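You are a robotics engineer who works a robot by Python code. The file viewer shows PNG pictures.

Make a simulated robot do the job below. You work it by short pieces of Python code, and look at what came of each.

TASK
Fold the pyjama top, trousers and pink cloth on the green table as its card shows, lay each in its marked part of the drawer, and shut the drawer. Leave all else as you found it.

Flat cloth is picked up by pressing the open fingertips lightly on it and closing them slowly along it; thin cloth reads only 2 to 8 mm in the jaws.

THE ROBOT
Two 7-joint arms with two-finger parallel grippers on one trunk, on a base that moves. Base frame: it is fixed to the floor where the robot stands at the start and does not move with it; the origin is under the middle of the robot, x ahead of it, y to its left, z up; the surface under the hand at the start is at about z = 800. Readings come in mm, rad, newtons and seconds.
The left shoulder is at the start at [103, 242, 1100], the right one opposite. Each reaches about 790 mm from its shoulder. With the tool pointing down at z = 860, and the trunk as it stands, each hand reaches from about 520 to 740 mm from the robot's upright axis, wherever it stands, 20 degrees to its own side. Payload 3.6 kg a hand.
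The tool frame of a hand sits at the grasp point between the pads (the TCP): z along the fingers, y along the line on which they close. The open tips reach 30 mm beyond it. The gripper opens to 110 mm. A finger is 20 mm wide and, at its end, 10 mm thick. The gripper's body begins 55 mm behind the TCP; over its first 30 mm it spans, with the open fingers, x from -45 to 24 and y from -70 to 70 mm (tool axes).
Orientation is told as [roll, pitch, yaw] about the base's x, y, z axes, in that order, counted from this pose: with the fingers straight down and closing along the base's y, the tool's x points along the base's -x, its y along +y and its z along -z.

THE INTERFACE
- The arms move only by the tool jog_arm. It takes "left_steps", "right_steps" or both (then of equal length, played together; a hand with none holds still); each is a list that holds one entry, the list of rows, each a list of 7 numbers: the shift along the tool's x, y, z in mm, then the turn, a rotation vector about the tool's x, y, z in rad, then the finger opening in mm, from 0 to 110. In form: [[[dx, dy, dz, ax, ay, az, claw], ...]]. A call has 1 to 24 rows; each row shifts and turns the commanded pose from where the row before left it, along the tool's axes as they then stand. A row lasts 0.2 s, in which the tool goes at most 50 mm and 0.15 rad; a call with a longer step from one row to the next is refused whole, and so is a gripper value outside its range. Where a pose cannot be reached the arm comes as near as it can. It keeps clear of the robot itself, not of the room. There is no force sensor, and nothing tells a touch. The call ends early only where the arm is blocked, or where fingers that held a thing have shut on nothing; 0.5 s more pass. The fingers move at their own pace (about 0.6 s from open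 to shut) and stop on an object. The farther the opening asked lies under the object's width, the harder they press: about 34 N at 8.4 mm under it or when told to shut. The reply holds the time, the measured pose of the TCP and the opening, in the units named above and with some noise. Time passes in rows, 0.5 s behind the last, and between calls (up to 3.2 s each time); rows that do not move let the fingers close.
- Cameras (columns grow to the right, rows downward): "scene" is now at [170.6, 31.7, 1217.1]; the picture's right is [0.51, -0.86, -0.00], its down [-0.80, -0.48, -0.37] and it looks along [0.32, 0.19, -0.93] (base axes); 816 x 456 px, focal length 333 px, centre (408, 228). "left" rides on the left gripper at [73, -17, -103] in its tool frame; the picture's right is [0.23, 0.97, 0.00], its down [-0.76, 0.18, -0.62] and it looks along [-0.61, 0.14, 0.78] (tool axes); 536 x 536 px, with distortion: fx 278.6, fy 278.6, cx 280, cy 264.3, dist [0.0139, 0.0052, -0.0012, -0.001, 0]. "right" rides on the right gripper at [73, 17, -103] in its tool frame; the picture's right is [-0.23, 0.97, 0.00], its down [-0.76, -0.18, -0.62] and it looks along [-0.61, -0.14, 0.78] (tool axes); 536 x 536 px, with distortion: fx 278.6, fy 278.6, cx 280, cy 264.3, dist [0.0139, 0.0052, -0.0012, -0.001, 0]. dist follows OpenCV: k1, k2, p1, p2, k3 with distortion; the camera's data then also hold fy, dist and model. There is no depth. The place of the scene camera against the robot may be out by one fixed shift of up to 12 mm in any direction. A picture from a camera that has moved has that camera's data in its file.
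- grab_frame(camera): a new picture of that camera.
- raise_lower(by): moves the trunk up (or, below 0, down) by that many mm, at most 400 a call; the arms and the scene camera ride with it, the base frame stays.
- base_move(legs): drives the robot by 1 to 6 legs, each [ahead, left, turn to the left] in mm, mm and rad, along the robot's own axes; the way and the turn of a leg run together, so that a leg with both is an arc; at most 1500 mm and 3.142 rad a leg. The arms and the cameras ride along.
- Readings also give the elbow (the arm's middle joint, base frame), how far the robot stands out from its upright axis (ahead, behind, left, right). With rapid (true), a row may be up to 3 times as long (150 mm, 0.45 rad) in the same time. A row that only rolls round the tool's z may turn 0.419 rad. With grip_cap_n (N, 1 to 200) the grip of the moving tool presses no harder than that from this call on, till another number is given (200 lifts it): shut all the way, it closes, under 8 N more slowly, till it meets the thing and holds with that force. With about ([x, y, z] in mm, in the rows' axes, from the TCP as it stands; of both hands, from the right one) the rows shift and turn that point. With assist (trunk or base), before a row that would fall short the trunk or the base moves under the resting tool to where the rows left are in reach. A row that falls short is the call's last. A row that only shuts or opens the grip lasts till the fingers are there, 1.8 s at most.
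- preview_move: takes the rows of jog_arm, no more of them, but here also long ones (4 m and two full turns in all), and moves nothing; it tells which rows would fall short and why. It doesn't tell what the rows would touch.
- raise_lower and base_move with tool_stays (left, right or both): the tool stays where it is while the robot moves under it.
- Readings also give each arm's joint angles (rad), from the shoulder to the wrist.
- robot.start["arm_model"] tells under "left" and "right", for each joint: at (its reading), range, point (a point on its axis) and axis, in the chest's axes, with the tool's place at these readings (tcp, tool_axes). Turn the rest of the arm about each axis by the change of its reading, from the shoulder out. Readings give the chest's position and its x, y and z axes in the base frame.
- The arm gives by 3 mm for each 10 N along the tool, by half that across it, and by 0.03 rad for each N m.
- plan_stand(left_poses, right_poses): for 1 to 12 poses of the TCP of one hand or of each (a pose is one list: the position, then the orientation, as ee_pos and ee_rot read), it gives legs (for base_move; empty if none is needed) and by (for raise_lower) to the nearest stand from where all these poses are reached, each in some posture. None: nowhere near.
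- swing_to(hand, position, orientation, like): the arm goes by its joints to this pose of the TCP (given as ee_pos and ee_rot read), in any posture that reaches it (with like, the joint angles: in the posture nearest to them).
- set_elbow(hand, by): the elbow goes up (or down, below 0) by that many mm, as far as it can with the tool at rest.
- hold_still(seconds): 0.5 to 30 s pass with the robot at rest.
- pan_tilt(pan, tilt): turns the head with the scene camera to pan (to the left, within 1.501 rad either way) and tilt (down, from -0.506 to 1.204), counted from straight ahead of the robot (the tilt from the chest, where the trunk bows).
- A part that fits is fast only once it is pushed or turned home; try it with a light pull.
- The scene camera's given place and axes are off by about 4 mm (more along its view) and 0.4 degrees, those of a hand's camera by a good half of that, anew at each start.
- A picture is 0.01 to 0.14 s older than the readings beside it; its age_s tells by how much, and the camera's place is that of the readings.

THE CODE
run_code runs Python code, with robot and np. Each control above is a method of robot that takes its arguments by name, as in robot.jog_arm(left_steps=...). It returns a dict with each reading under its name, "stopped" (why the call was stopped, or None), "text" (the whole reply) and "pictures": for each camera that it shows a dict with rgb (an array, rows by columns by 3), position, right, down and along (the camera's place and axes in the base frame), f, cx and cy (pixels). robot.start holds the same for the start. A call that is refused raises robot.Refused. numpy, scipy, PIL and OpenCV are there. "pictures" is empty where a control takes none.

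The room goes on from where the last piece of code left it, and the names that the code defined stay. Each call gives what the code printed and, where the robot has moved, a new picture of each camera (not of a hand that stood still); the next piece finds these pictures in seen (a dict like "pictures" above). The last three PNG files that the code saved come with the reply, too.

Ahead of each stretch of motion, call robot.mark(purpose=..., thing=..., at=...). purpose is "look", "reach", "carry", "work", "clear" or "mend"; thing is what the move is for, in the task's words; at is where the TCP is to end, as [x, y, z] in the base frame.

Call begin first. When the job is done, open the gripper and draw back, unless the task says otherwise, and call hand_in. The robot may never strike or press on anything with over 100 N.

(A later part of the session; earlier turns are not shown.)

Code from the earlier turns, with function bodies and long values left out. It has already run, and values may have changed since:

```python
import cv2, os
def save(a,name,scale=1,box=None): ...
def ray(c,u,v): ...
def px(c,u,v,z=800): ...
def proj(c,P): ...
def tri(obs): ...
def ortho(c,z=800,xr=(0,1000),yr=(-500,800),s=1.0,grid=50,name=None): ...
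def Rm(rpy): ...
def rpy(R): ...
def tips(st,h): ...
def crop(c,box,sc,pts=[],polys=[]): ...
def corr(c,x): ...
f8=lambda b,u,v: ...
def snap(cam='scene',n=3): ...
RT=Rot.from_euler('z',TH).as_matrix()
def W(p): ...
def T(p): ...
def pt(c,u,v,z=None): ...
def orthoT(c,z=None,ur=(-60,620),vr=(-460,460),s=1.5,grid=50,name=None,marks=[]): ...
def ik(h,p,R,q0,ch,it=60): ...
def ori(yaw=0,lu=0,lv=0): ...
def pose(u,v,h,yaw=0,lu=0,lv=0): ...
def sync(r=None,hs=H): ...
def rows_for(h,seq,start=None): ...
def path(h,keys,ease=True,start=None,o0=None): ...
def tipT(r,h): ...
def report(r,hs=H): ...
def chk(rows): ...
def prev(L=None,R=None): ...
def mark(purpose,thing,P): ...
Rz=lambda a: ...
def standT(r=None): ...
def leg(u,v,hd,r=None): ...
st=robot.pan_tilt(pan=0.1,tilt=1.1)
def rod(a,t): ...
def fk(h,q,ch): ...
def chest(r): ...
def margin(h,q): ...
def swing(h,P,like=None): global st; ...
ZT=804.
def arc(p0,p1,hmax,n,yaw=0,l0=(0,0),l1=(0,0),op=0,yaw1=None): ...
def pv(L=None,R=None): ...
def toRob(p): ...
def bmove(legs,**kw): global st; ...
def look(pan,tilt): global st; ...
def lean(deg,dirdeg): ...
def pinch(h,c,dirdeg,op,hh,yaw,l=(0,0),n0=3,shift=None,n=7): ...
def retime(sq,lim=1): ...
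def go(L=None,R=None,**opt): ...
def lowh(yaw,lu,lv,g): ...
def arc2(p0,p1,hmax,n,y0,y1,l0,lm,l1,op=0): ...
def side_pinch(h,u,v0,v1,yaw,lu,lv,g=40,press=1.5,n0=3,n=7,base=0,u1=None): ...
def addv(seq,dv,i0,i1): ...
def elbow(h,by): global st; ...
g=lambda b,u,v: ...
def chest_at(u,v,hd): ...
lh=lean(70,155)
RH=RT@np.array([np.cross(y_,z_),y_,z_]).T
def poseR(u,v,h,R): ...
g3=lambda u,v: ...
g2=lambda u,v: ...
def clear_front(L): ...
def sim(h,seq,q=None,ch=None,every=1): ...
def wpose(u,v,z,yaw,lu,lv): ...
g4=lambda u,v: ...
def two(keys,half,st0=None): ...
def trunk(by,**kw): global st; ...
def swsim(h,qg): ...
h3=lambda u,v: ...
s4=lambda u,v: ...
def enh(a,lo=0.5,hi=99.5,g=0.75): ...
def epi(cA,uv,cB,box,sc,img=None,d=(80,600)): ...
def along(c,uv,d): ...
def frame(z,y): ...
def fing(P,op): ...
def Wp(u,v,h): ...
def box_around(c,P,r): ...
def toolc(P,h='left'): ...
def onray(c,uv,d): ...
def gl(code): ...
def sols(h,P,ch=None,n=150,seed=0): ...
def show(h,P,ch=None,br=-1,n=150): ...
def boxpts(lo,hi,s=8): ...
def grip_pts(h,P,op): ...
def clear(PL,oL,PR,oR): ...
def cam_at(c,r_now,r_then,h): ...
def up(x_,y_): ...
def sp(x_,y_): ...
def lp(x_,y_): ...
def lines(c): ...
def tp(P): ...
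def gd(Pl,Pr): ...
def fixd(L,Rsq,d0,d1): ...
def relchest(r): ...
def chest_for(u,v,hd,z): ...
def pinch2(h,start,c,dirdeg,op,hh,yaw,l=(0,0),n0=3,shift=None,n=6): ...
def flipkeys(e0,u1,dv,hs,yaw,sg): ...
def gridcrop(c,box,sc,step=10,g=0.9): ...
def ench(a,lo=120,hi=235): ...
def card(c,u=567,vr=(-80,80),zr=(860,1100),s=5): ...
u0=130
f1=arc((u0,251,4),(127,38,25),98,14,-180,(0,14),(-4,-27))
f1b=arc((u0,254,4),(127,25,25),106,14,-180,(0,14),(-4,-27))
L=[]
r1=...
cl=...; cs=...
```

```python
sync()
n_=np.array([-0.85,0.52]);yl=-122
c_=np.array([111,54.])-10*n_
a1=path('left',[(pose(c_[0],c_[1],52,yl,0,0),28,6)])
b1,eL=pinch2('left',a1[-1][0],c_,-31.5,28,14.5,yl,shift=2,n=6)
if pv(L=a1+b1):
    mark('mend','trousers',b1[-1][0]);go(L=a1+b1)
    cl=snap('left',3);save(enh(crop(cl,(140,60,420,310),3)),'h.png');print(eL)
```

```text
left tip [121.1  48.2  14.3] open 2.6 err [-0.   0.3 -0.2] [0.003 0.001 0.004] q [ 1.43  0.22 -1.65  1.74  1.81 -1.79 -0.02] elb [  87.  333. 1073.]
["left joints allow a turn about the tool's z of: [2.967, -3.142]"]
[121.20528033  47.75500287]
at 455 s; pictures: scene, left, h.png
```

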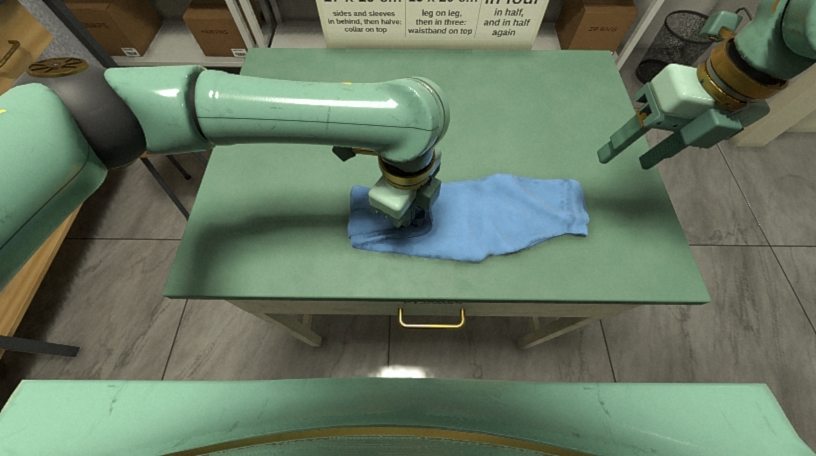

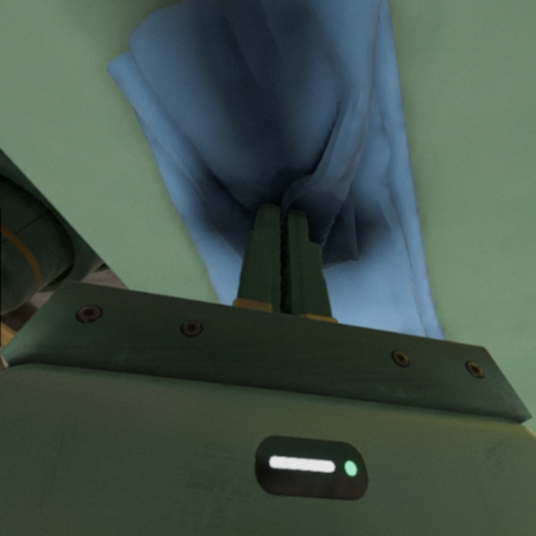

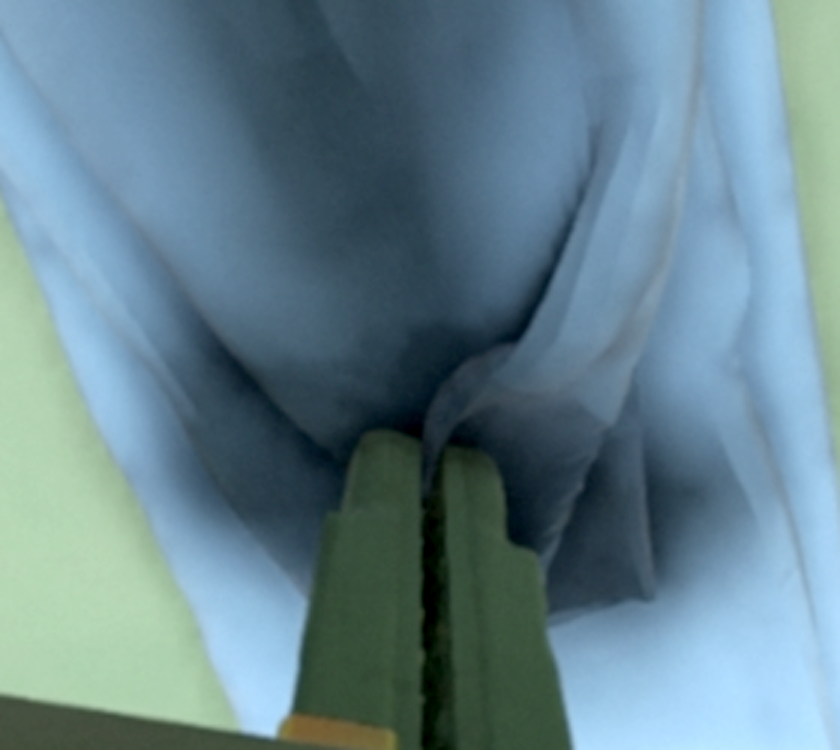

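```python
dr=-31.5
Lk=[(pose(125,46,32,yl,*lean(3,dr)),0,2),(pose(141,36,46,yl,*lean(12,dr)),0,2),(pose(158,22,27,yl,*lean(22,dr)),0,2),(pose(159,21,30,yl,*lean(22,dr)),16,2),(pose(174,8,29,yl,*lean(20,dr)),18,2),(pose(172,14,70,yl,*lean(12,dr)),22,2),(pose(150,260,150,-110,-8,14),30,7)]
L=path('left',Lk)
Rsq=path('right',[(None,None,11),(pose(150,-340,105,180,0,-6),44,8)])
if pv(L=L,R=Rsq):
    go(L=L,R=Rsq)
    mark('reach','trousers',pose(148,-222,3,180,0,-10))
    bmove([leg(-284,150,0)])
    look(-0.3,1.1)
    cs=snap('scene',8);cr=snap('right',4)
    orthoT(cs,ZT+15,(0,280),(-320,200),2.6,50,'a.png')
    orthoT(cr,ZT+10,(30,240),(-300,-70),3,50,'o.png')
```

```text
left tip [150.1 259.9 150.5] open 29.6 err [ 0.1 -0.2  0.6] [ 0.005 -0.001 -0.001] q [ 1.51  1.07 -1.32  2.18  2.   -1.68 -0.31] elb [ -38.  554. 1137.]
right tip [ 149.7 -338.9  104.8] open 44.4 err [-0.3  1.  -0.2] [0.003 0.    0.005] q [ 1.17  1.32 -1.05  1.89  2.12 -1.86 -2.02] elb [-113. -485. 1127.]
["left joints allow a turn about the tool's z of: [2.793, -3.316]", "right joints allow a turn about the tool's z of: [5.061, -1.047]"]
t 462.0 stand [-288.   150.6   -0.3] stopped None
['stands out: [540.0, 320.0, 570.0, 600.0]']
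left [151.6 354.3 150.3]
right [ 147.2 -244.2  105. ]
at 463 s; pictures: scene, right, left, a.png, o.png
```

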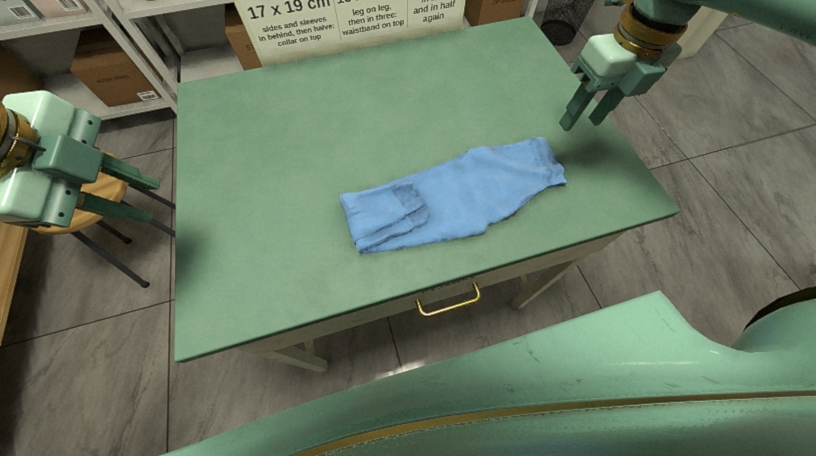

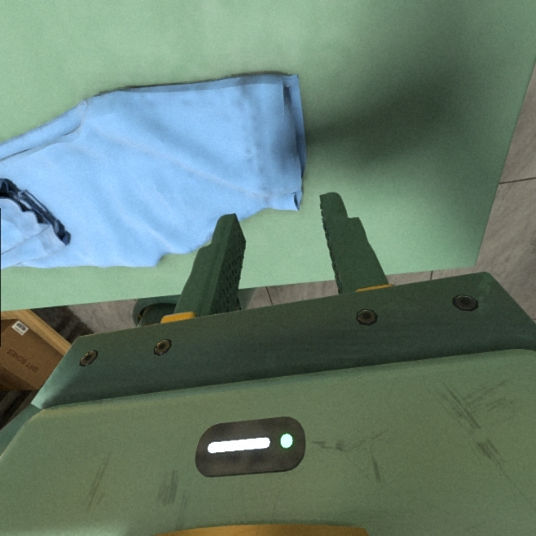

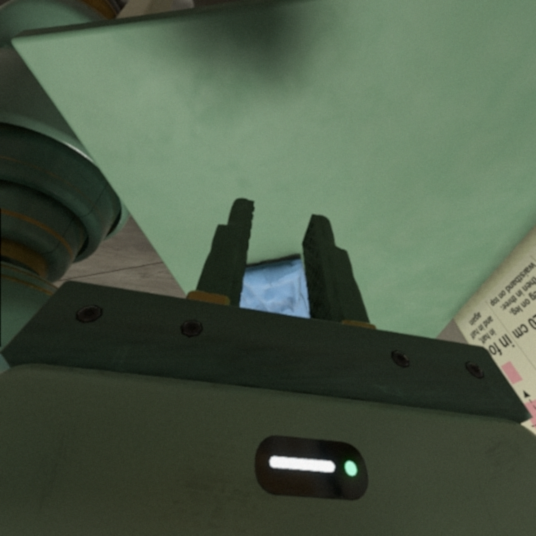

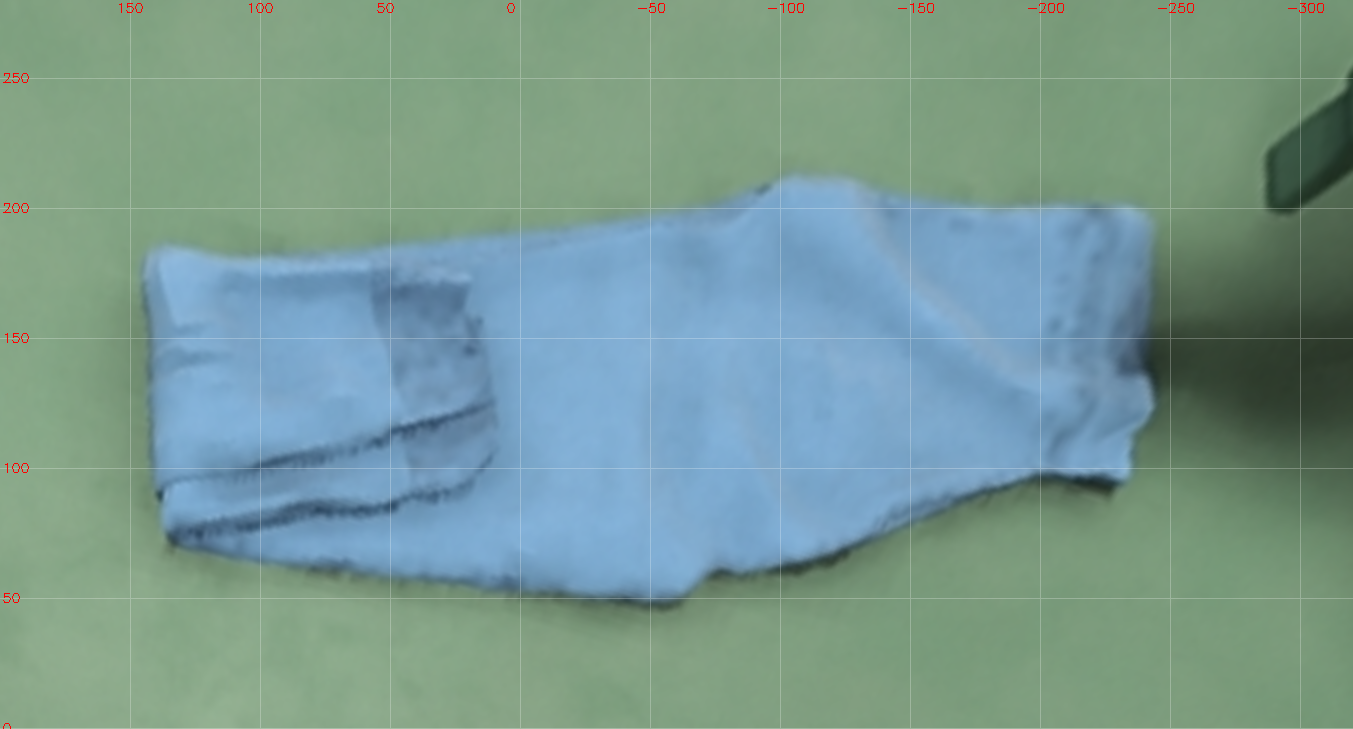

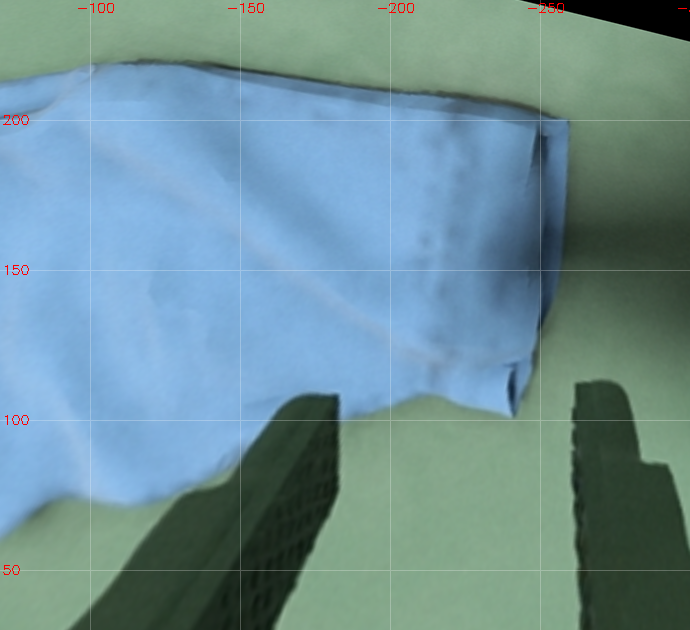

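```python
sync()
u0=148;g0=52;vin=-209
def wp(g_,ln,press): return pose(u0,vin-max(g_,5)/2-(1-g_/g0)*2,lowh(180,0,-ln,max(g_,5)+3)-press,180,0,-ln)
P0_=wp(g0,4.5,1.0)
a2=path('right',[((P0_[0]+[0,0,30],P0_[1]),g0,4),(P0_,g0,3)])
b2=[(wp(g0*(1-i/9),4.5+6.5*(i/9)**1.5,1.5),g0*(1-i/9)) for i in range(1,10)];b2.append(b2[-1])
print([tp(x_[0]).round(1) for x_ in b2[::3]])
f2=arc((u0,-214,3),(146,98,38),140,18,180,(0,-11),(-3,48))
sim('right',a2+b2+f2,every=5);sim('right',a2+b2+f2,every=34)
ok=pv(R=a2+b2+f2);print(ok)
if ok:
    go(R=a2+b2)
    cr=snap('right',4);cs=snap('scene',4);save(np.hstack([enh(crop(cr,(100,40,380,290),3)),enh(crop(cs,(470,90,610,215),6))]),'h.png')
```

```text
[array([ 148. , -232.3,    1.2]), array([ 148. , -224.3,    1.2]), array([ 148. , -216.3,    0.9]), array([ 148. , -213.5,    0.8])]
0 [ 1.13  1.3  -1.07  1.88  2.05 -1.8  -2.04] 0.0 [-114. -387. 1119.] [ 147. -263. 1106.]
5 [ 1.    1.22 -1.11  1.82  1.83 -1.62 -2.11] 0.2 [-106. -378. 1091.] [ 148. -252. 1033.]
10 [ 0.98  1.21 -1.11  1.81  1.83 -1.58 -2.13] 0.0 [-105. -376. 1086.] [ 148. -249. 1024.]
15 [ 0.95  1.21 -1.09  1.79  1.88 -1.52 -2.19] 0.1 [-107. -377. 1085.] [ 148. -255. 1021.]
20 [ 1.19  1.14 -1.17  2.    1.93 -1.94 -1.69] 0.0 [ -73. -366. 1099.] [ 145. -175. 1092.]
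25 [ 1.67  0.66 -1.55  2.03  2.34 -2.41 -0.88] 0.0 [  52. -264. 1153.] [ 141.   12. 1153.]
30 [ 1.72  0.05 -1.84  1.6   2.45 -2.46 -0.64] 0.0 [ 103.  -84. 1159.] [ 138.  193. 1081.]
0 [ 1.13  1.3  -1.07  1.88  2.05 -1.8  -2.04] 0.0 [-114. -387. 1119.] [ 147. -263. 1106.]
34 [ 1.58 -0.24 -2.03  1.2   2.48 -2.55 -0.64] 0.0 [  81.    6. 1113.] [136. 261. 989.]
True
right tip [ 148.5 -213.7    3.5] open 8.1 err [ 0.4 -0.1  2.8] [-0.003 -0.004  0.004] q [ 0.95  1.21 -1.08  1.8   1.88 -1.54 -2.19] elb [-107. -377. 1085.]
["right joints allow a turn about the tool's z of: [5.236, -0.873]"]
at 467 s; pictures: scene, right, h.png
```

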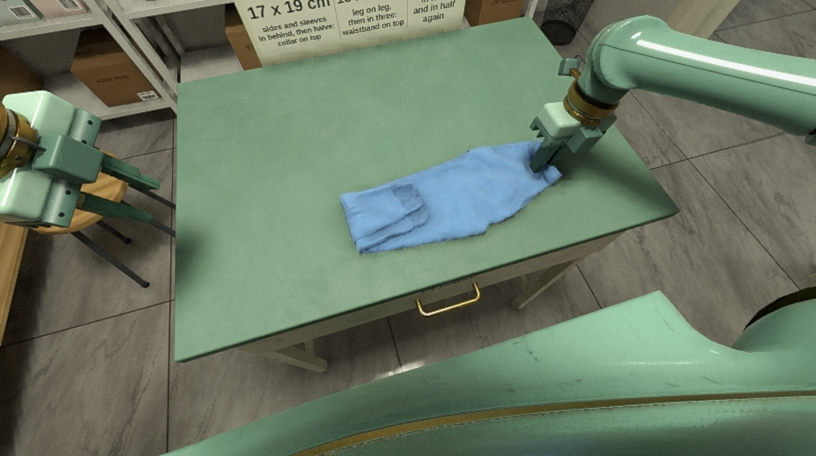

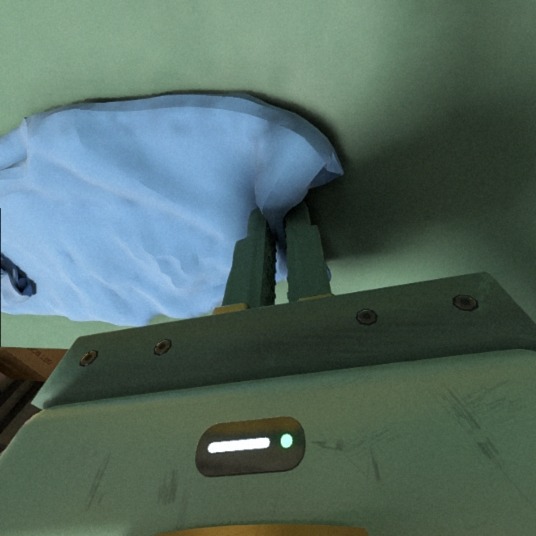

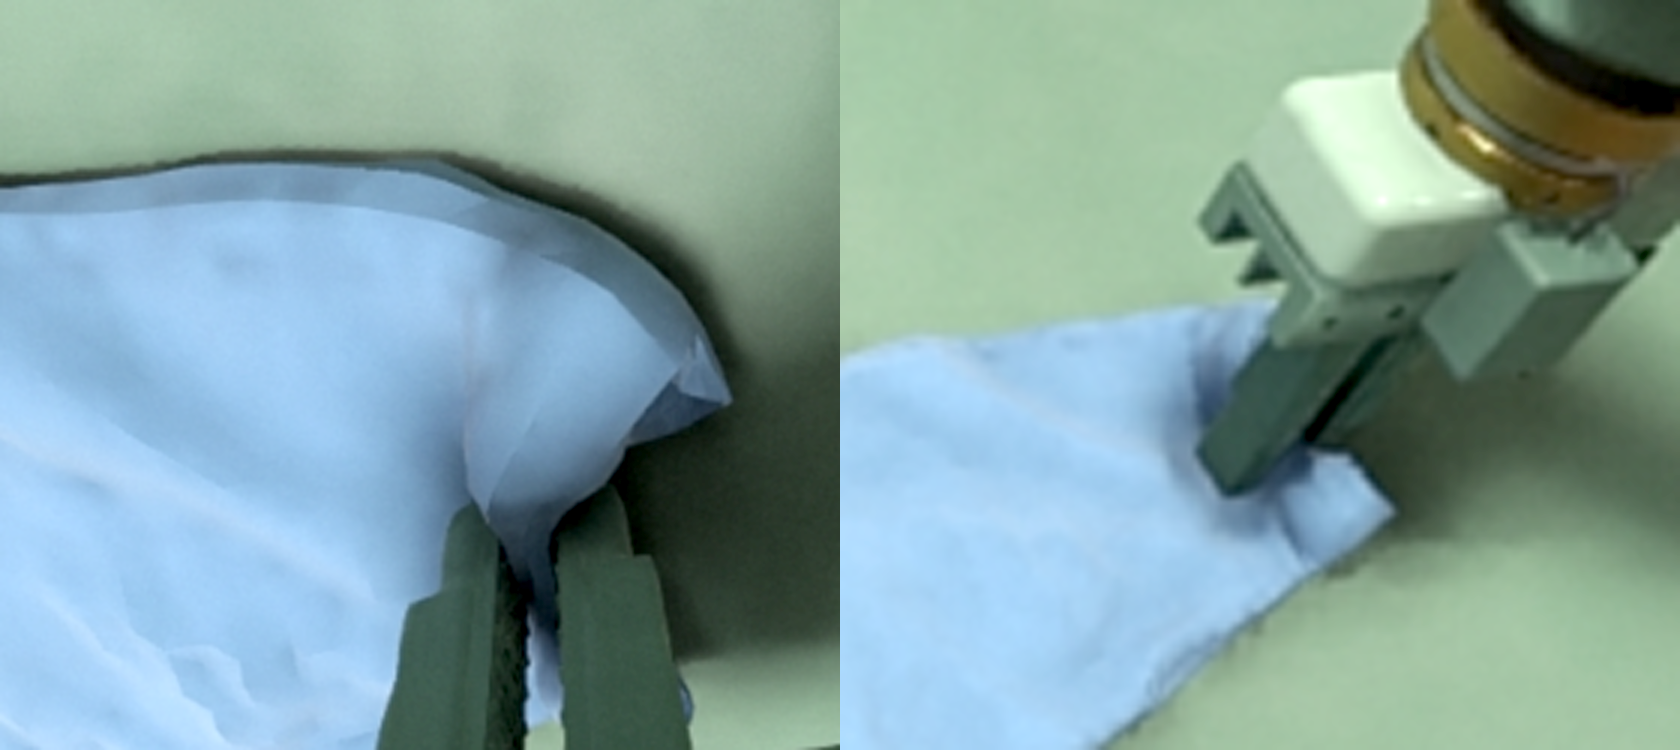

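```python
f2=arc2((u0,-214,3),(145,98,40),135,20,180,180,(0,-11),(-2,30),(-3,54))
sim('right',f2,every=19)
if pv(R=f2):
    mark('work','trousers',f2[-1][0]);go(R=f2)
    cr=snap('right',5);cs=snap('scene',6);cl=snap('left',4)
    save(np.hstack([enh(crop(cr,(140,20,460,290),3)),enh(crop(cs,(330,140,510,275),6))]),'h.png')
    save(enh(crop(cl,(200,180,360,320),6)),'l.png')
```

```text
0 [ 1.01  1.2  -1.1   1.87  1.86 -1.65 -2.04] 0.0 [-101. -376. 1089.] [ 147. -233. 1044.]
19 [ 1.58 -0.33 -2.12  1.1   2.6  -2.64 -0.6 ] 0.0 [  71.   29. 1111.] [135. 276. 973.]
right tip [144.4  98.7  40.2] open 7.8 err [-0.6  0.6  0.3] [0.004 0.001 0.001] q [ 1.62 -0.35 -2.18  1.11  2.58 -2.53 -0.68] elb [  72.   35. 1121.]
["right joints allow a turn about the tool's z of: [3.84, -2.443]"]
at 471 s; pictures: scene, right, l.png
```

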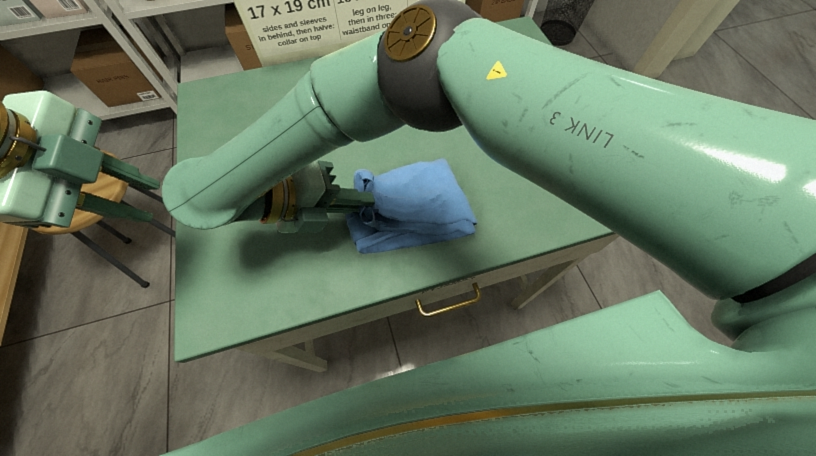

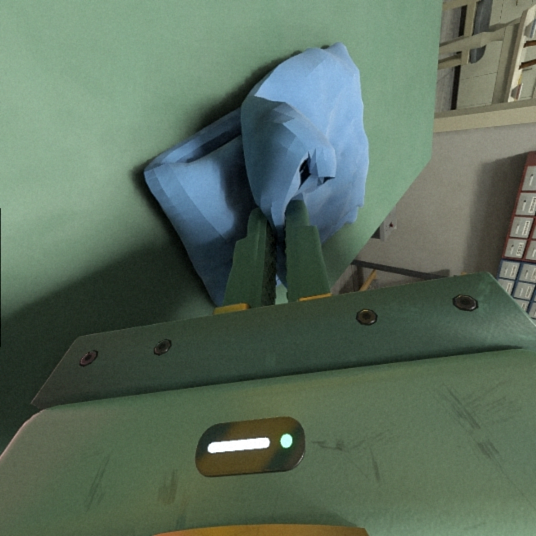

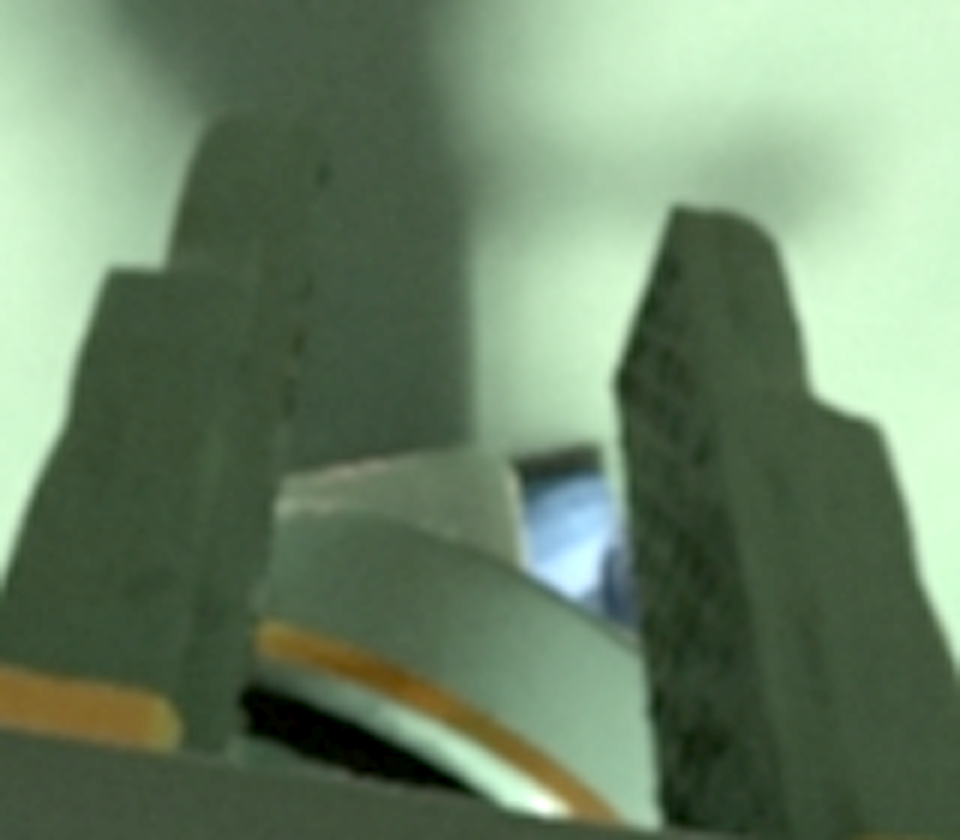

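```python
save(enh(crop(cr,(130,20,400,290),3.5)),'r3.png');save(enh(crop(cs,(335,145,490,265),8)),'s3.png')
orthoT(cs,ZT+30,(20,260),(-110,190),4,50,'a3.png')
```

```text
at 471 s; pictures: r3.png, s3.png, a3.png
```

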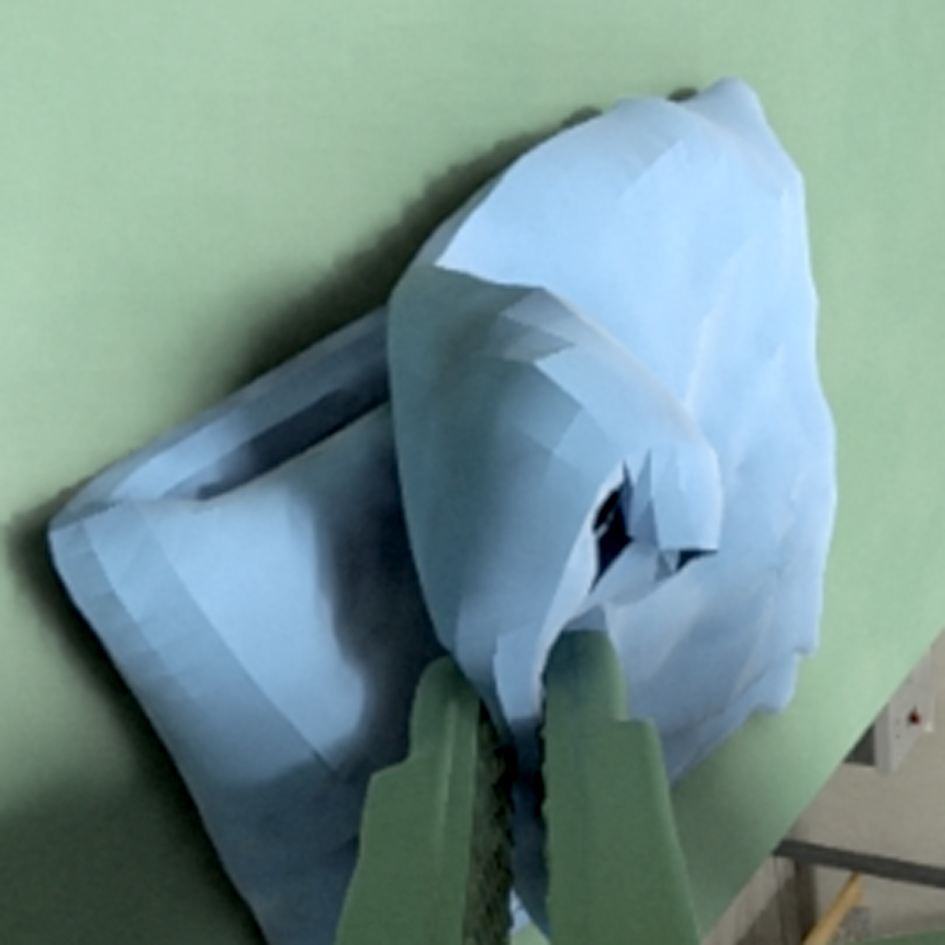

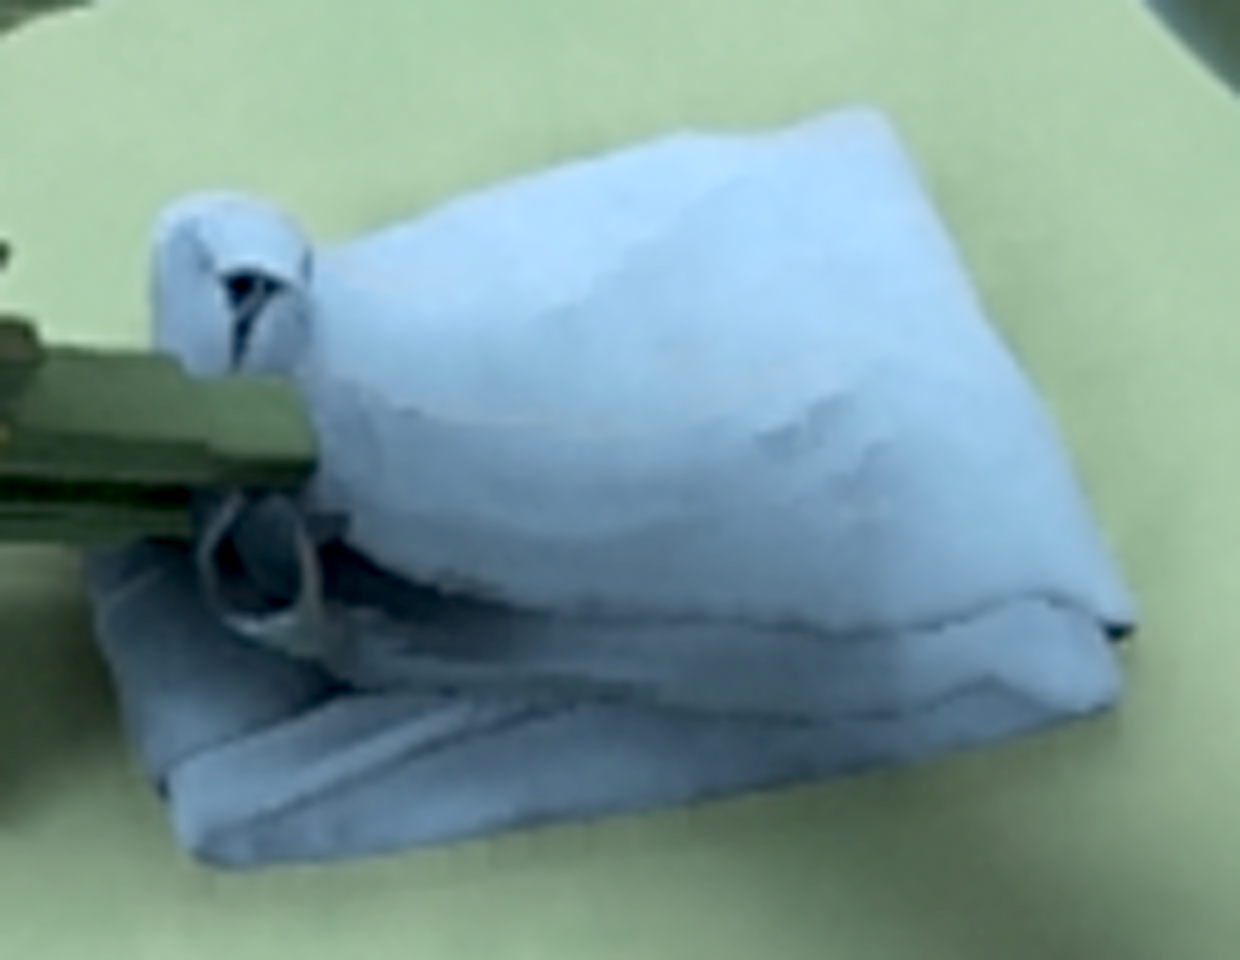

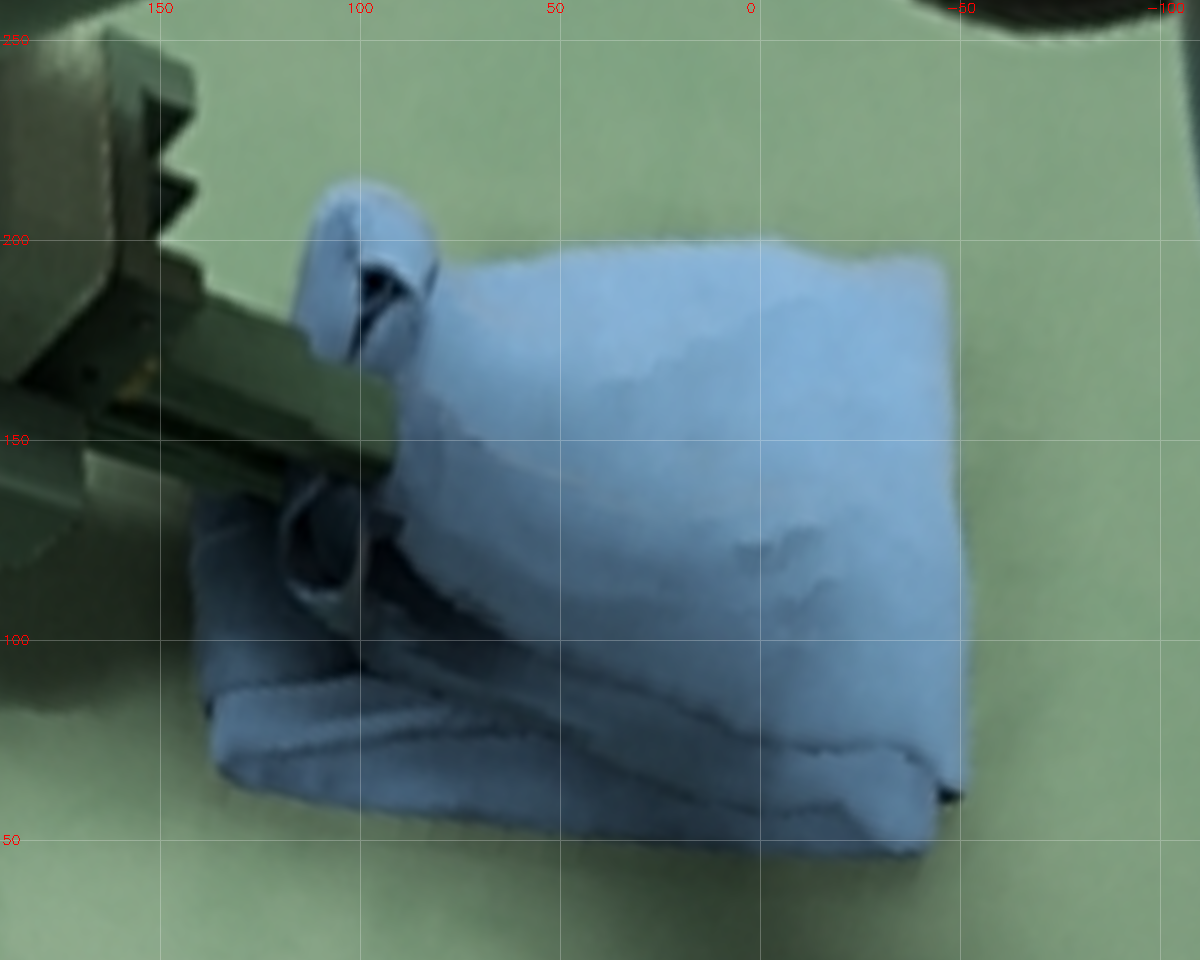

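```python
Rk=[(pose(145,101,41,180,-3,50),10,1),(pose(145,104,44,180,-3,44),26,2),(pose(145,119,47,180,-3,32),26,2),(pose(145,137,41,180,-3,20),26,2),(pose(145,148,34,180,-3,12),26,2),(pose(145,156,40,180,-3,8),26,1),(pose(142,150,90,180,-3,0),28,2),(pose(120,-60,150,170,-3,-22),34,7)]
Rsq=path('right',Rk)
if pv(R=Rsq) and pv(R=Rsq[:10]):
    go(R=Rsq)
    cr=snap('right',5);cs=snap('scene',8);cl=snap('left',4)
    save(enh(crop(cs,(325,135,490,265),7)),'s3.png');orthoT(cs,ZT+30,(20,260),(-110,190),4,50,'a3.png')
```

```text
right tip [119.7 -59.4 151. ] open 34.8 err [-0.2  0.5  0.9] [0.004 0.001 0.005] q [ 1.2   1.12 -0.99  2.21  2.13 -1.71 -1.44] elb [ -69. -365. 1103.]
["right joints allow a turn about the tool's z of: [4.538, -2.269]"]
at 476 s; pictures: scene, right, s3.png, a3.png
```

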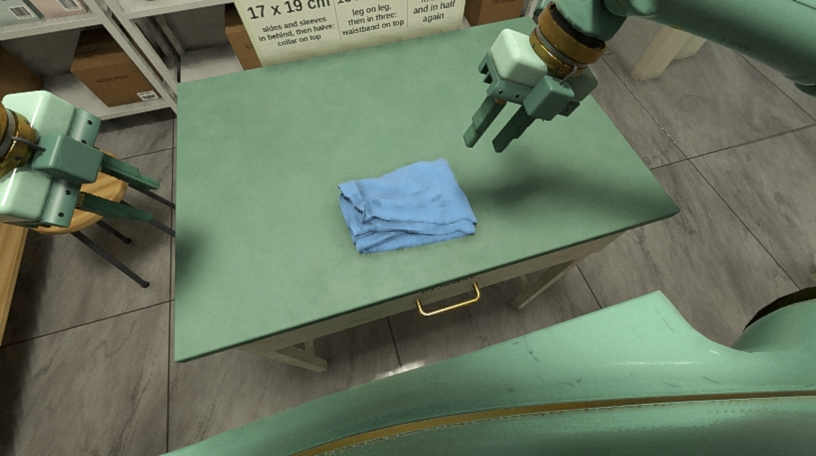

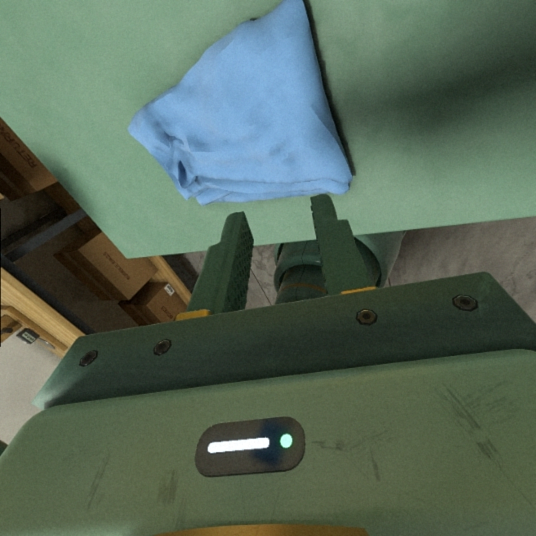

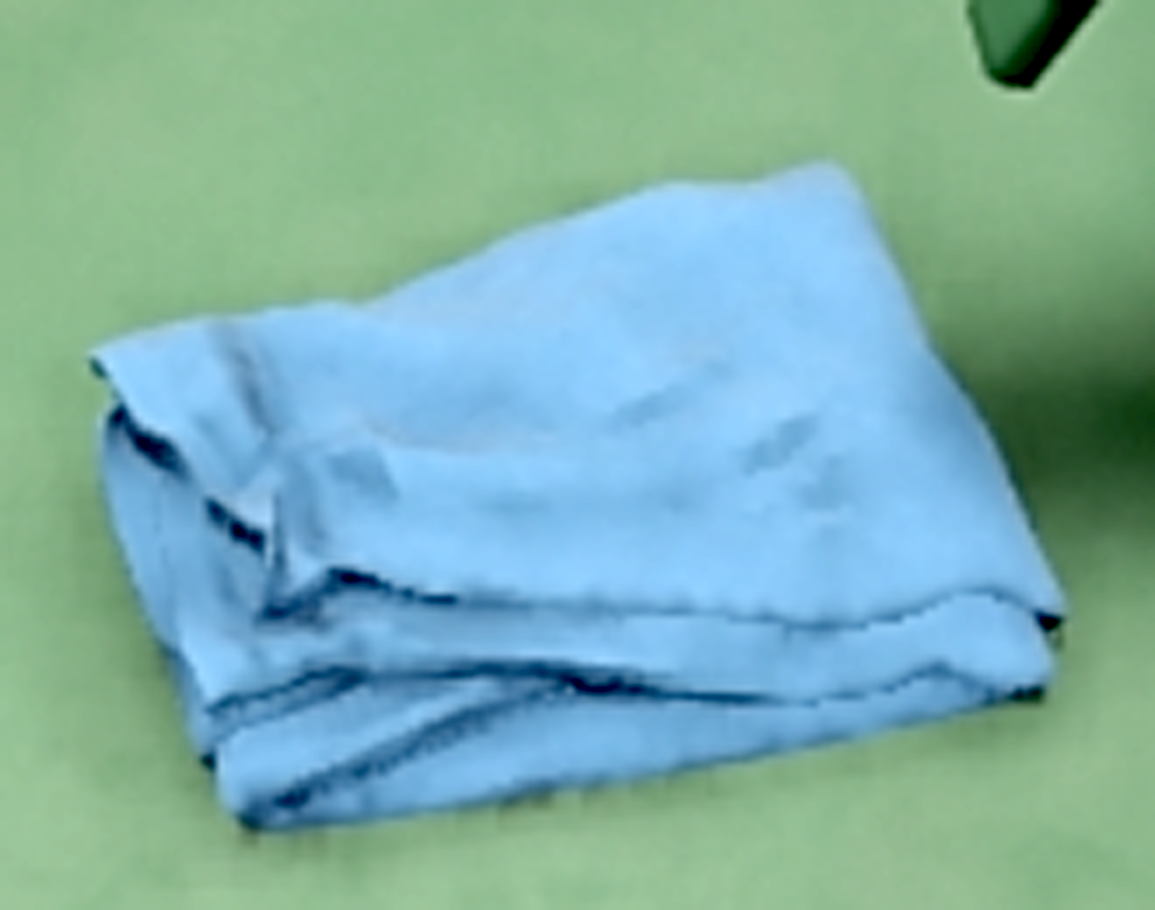

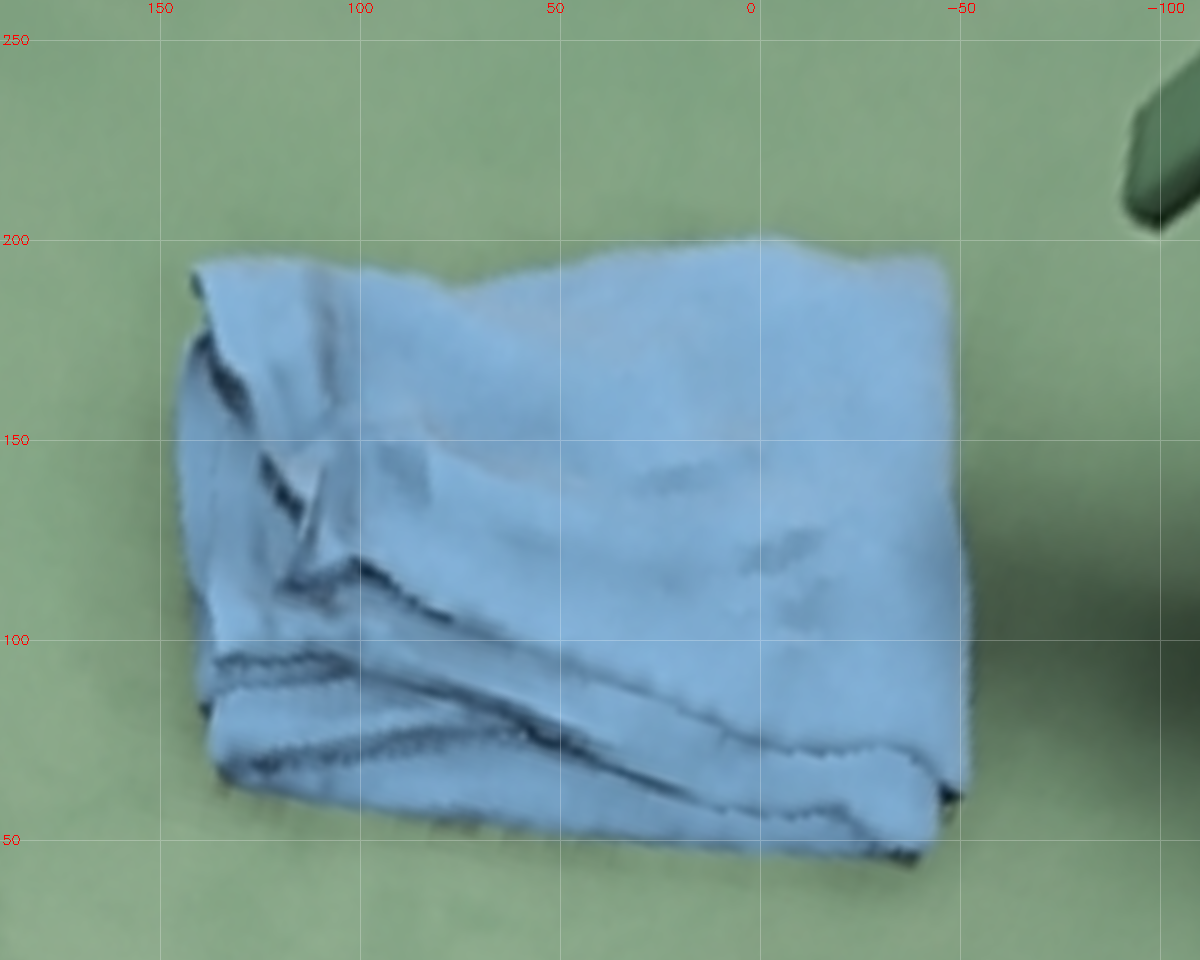

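```python
print(lh,(RT.T@RH).round(2))
mark('reach','drawer',poseR(-8,0,-103.5,RH))
bmove([leg(-510,-130,0)])
z_=relchest(st)[0][2];print(z_)
trunk(float(1104-z_))
look(0.12,0.9)
cs=snap('scene',4);save(crop(cs,(200,150,640,400),3,pts=[W([-21,4,705])]),'s.png')
```

```text
(np.float64(-63.4415450925655), np.float64(29.583278321848965)) [[ 0.37  0.37  0.85]
 [ 0.92  0.   -0.4 ]
 [-0.15  0.93 -0.34]]
t 478.7 stand [-5.086e+02 -1.339e+02  1.000e-01] stopped None
['stands out: [500.0, 320.0, 570.0, 580.0]']
left [-70.3  74.3 150.2]
right [ -98.5 -339.3  150.2]
1171.8999999999999
left tip [-71.1  73.4  83.7] open 29.6 err [0. 0. 0.] [0. 0. 0.] q [ 1.46  1.1  -1.19  2.28  2.01 -1.74 -0.23] elb [-245.  373. 1056.]
right tip [ -99.7 -340.1   83.7] open 34.8 err [0. 0. 0.] [0. 0. 0.] q [ 1.19  1.16 -0.91  2.3   2.13 -1.72 -1.39] elb [-275. -653. 1032.]
[-424. -134. 1105.] [[ 0.959  0.166 -0.23 ]
 [-0.171  0.985  0.   ]
 [ 0.227  0.039  0.973]] [-218.0, 546.0] [490.0, 320.0, 580.0, 590.0]
at 481 s; pictures: scene, right, left, s.png
```

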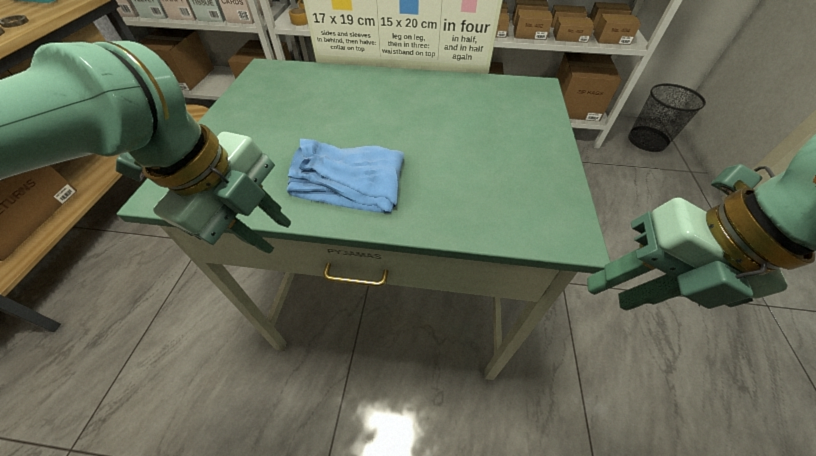

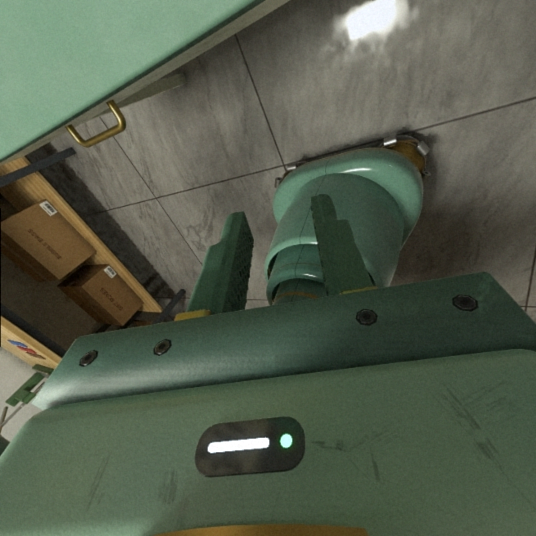

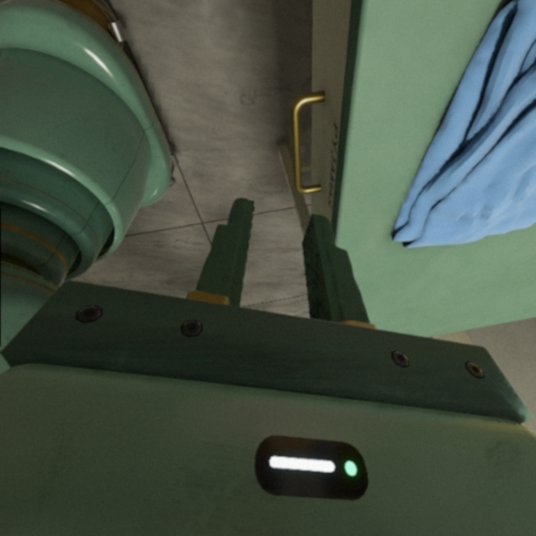

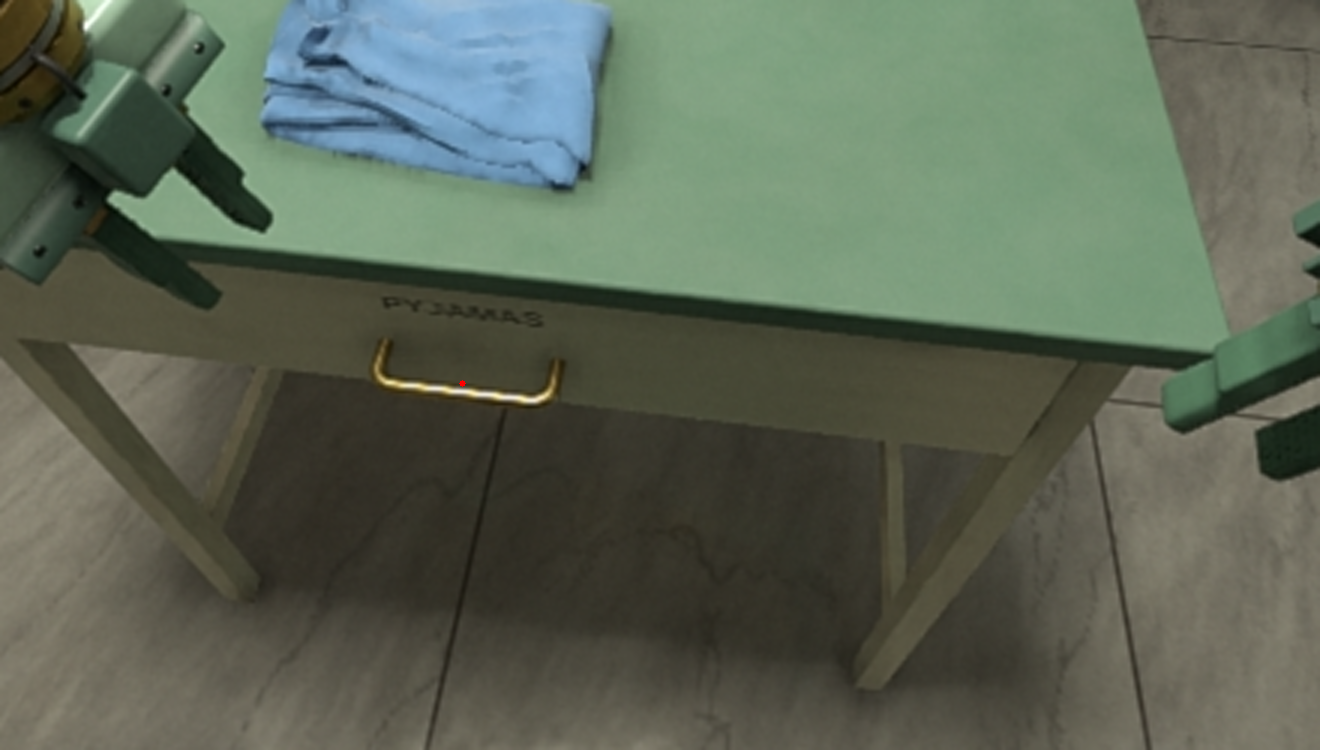

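```python
cl=snap('left',4);cr=snap('right',4)
def barline(u,z): return np.array([W([u,v_,z]) for v_ in(-30,38)])
ims=[]
for c_,b_,sc_ in((cs,(315,250,395,300),9),(cl,(270,80,340,205),5),(cr,(55,90,140,160),7)):
    a=crop(c_,b_,sc_,polys=[barline(-21,705)])
    q=(proj(c_,barline(-28,705))+.5-np.array(b_[:2]))*sc_;cv2.line(a,tuple(q[0].round().astype(int)),tuple(q[1].round().astype(int)),(0,255,255),1)
    ims.append(np.pad(a,((0,640-a.shape[0]),(0,0),(0,0))))
save(np.hstack(ims),'h.png')
```

```text
at 481 s; pictures: h.png
```

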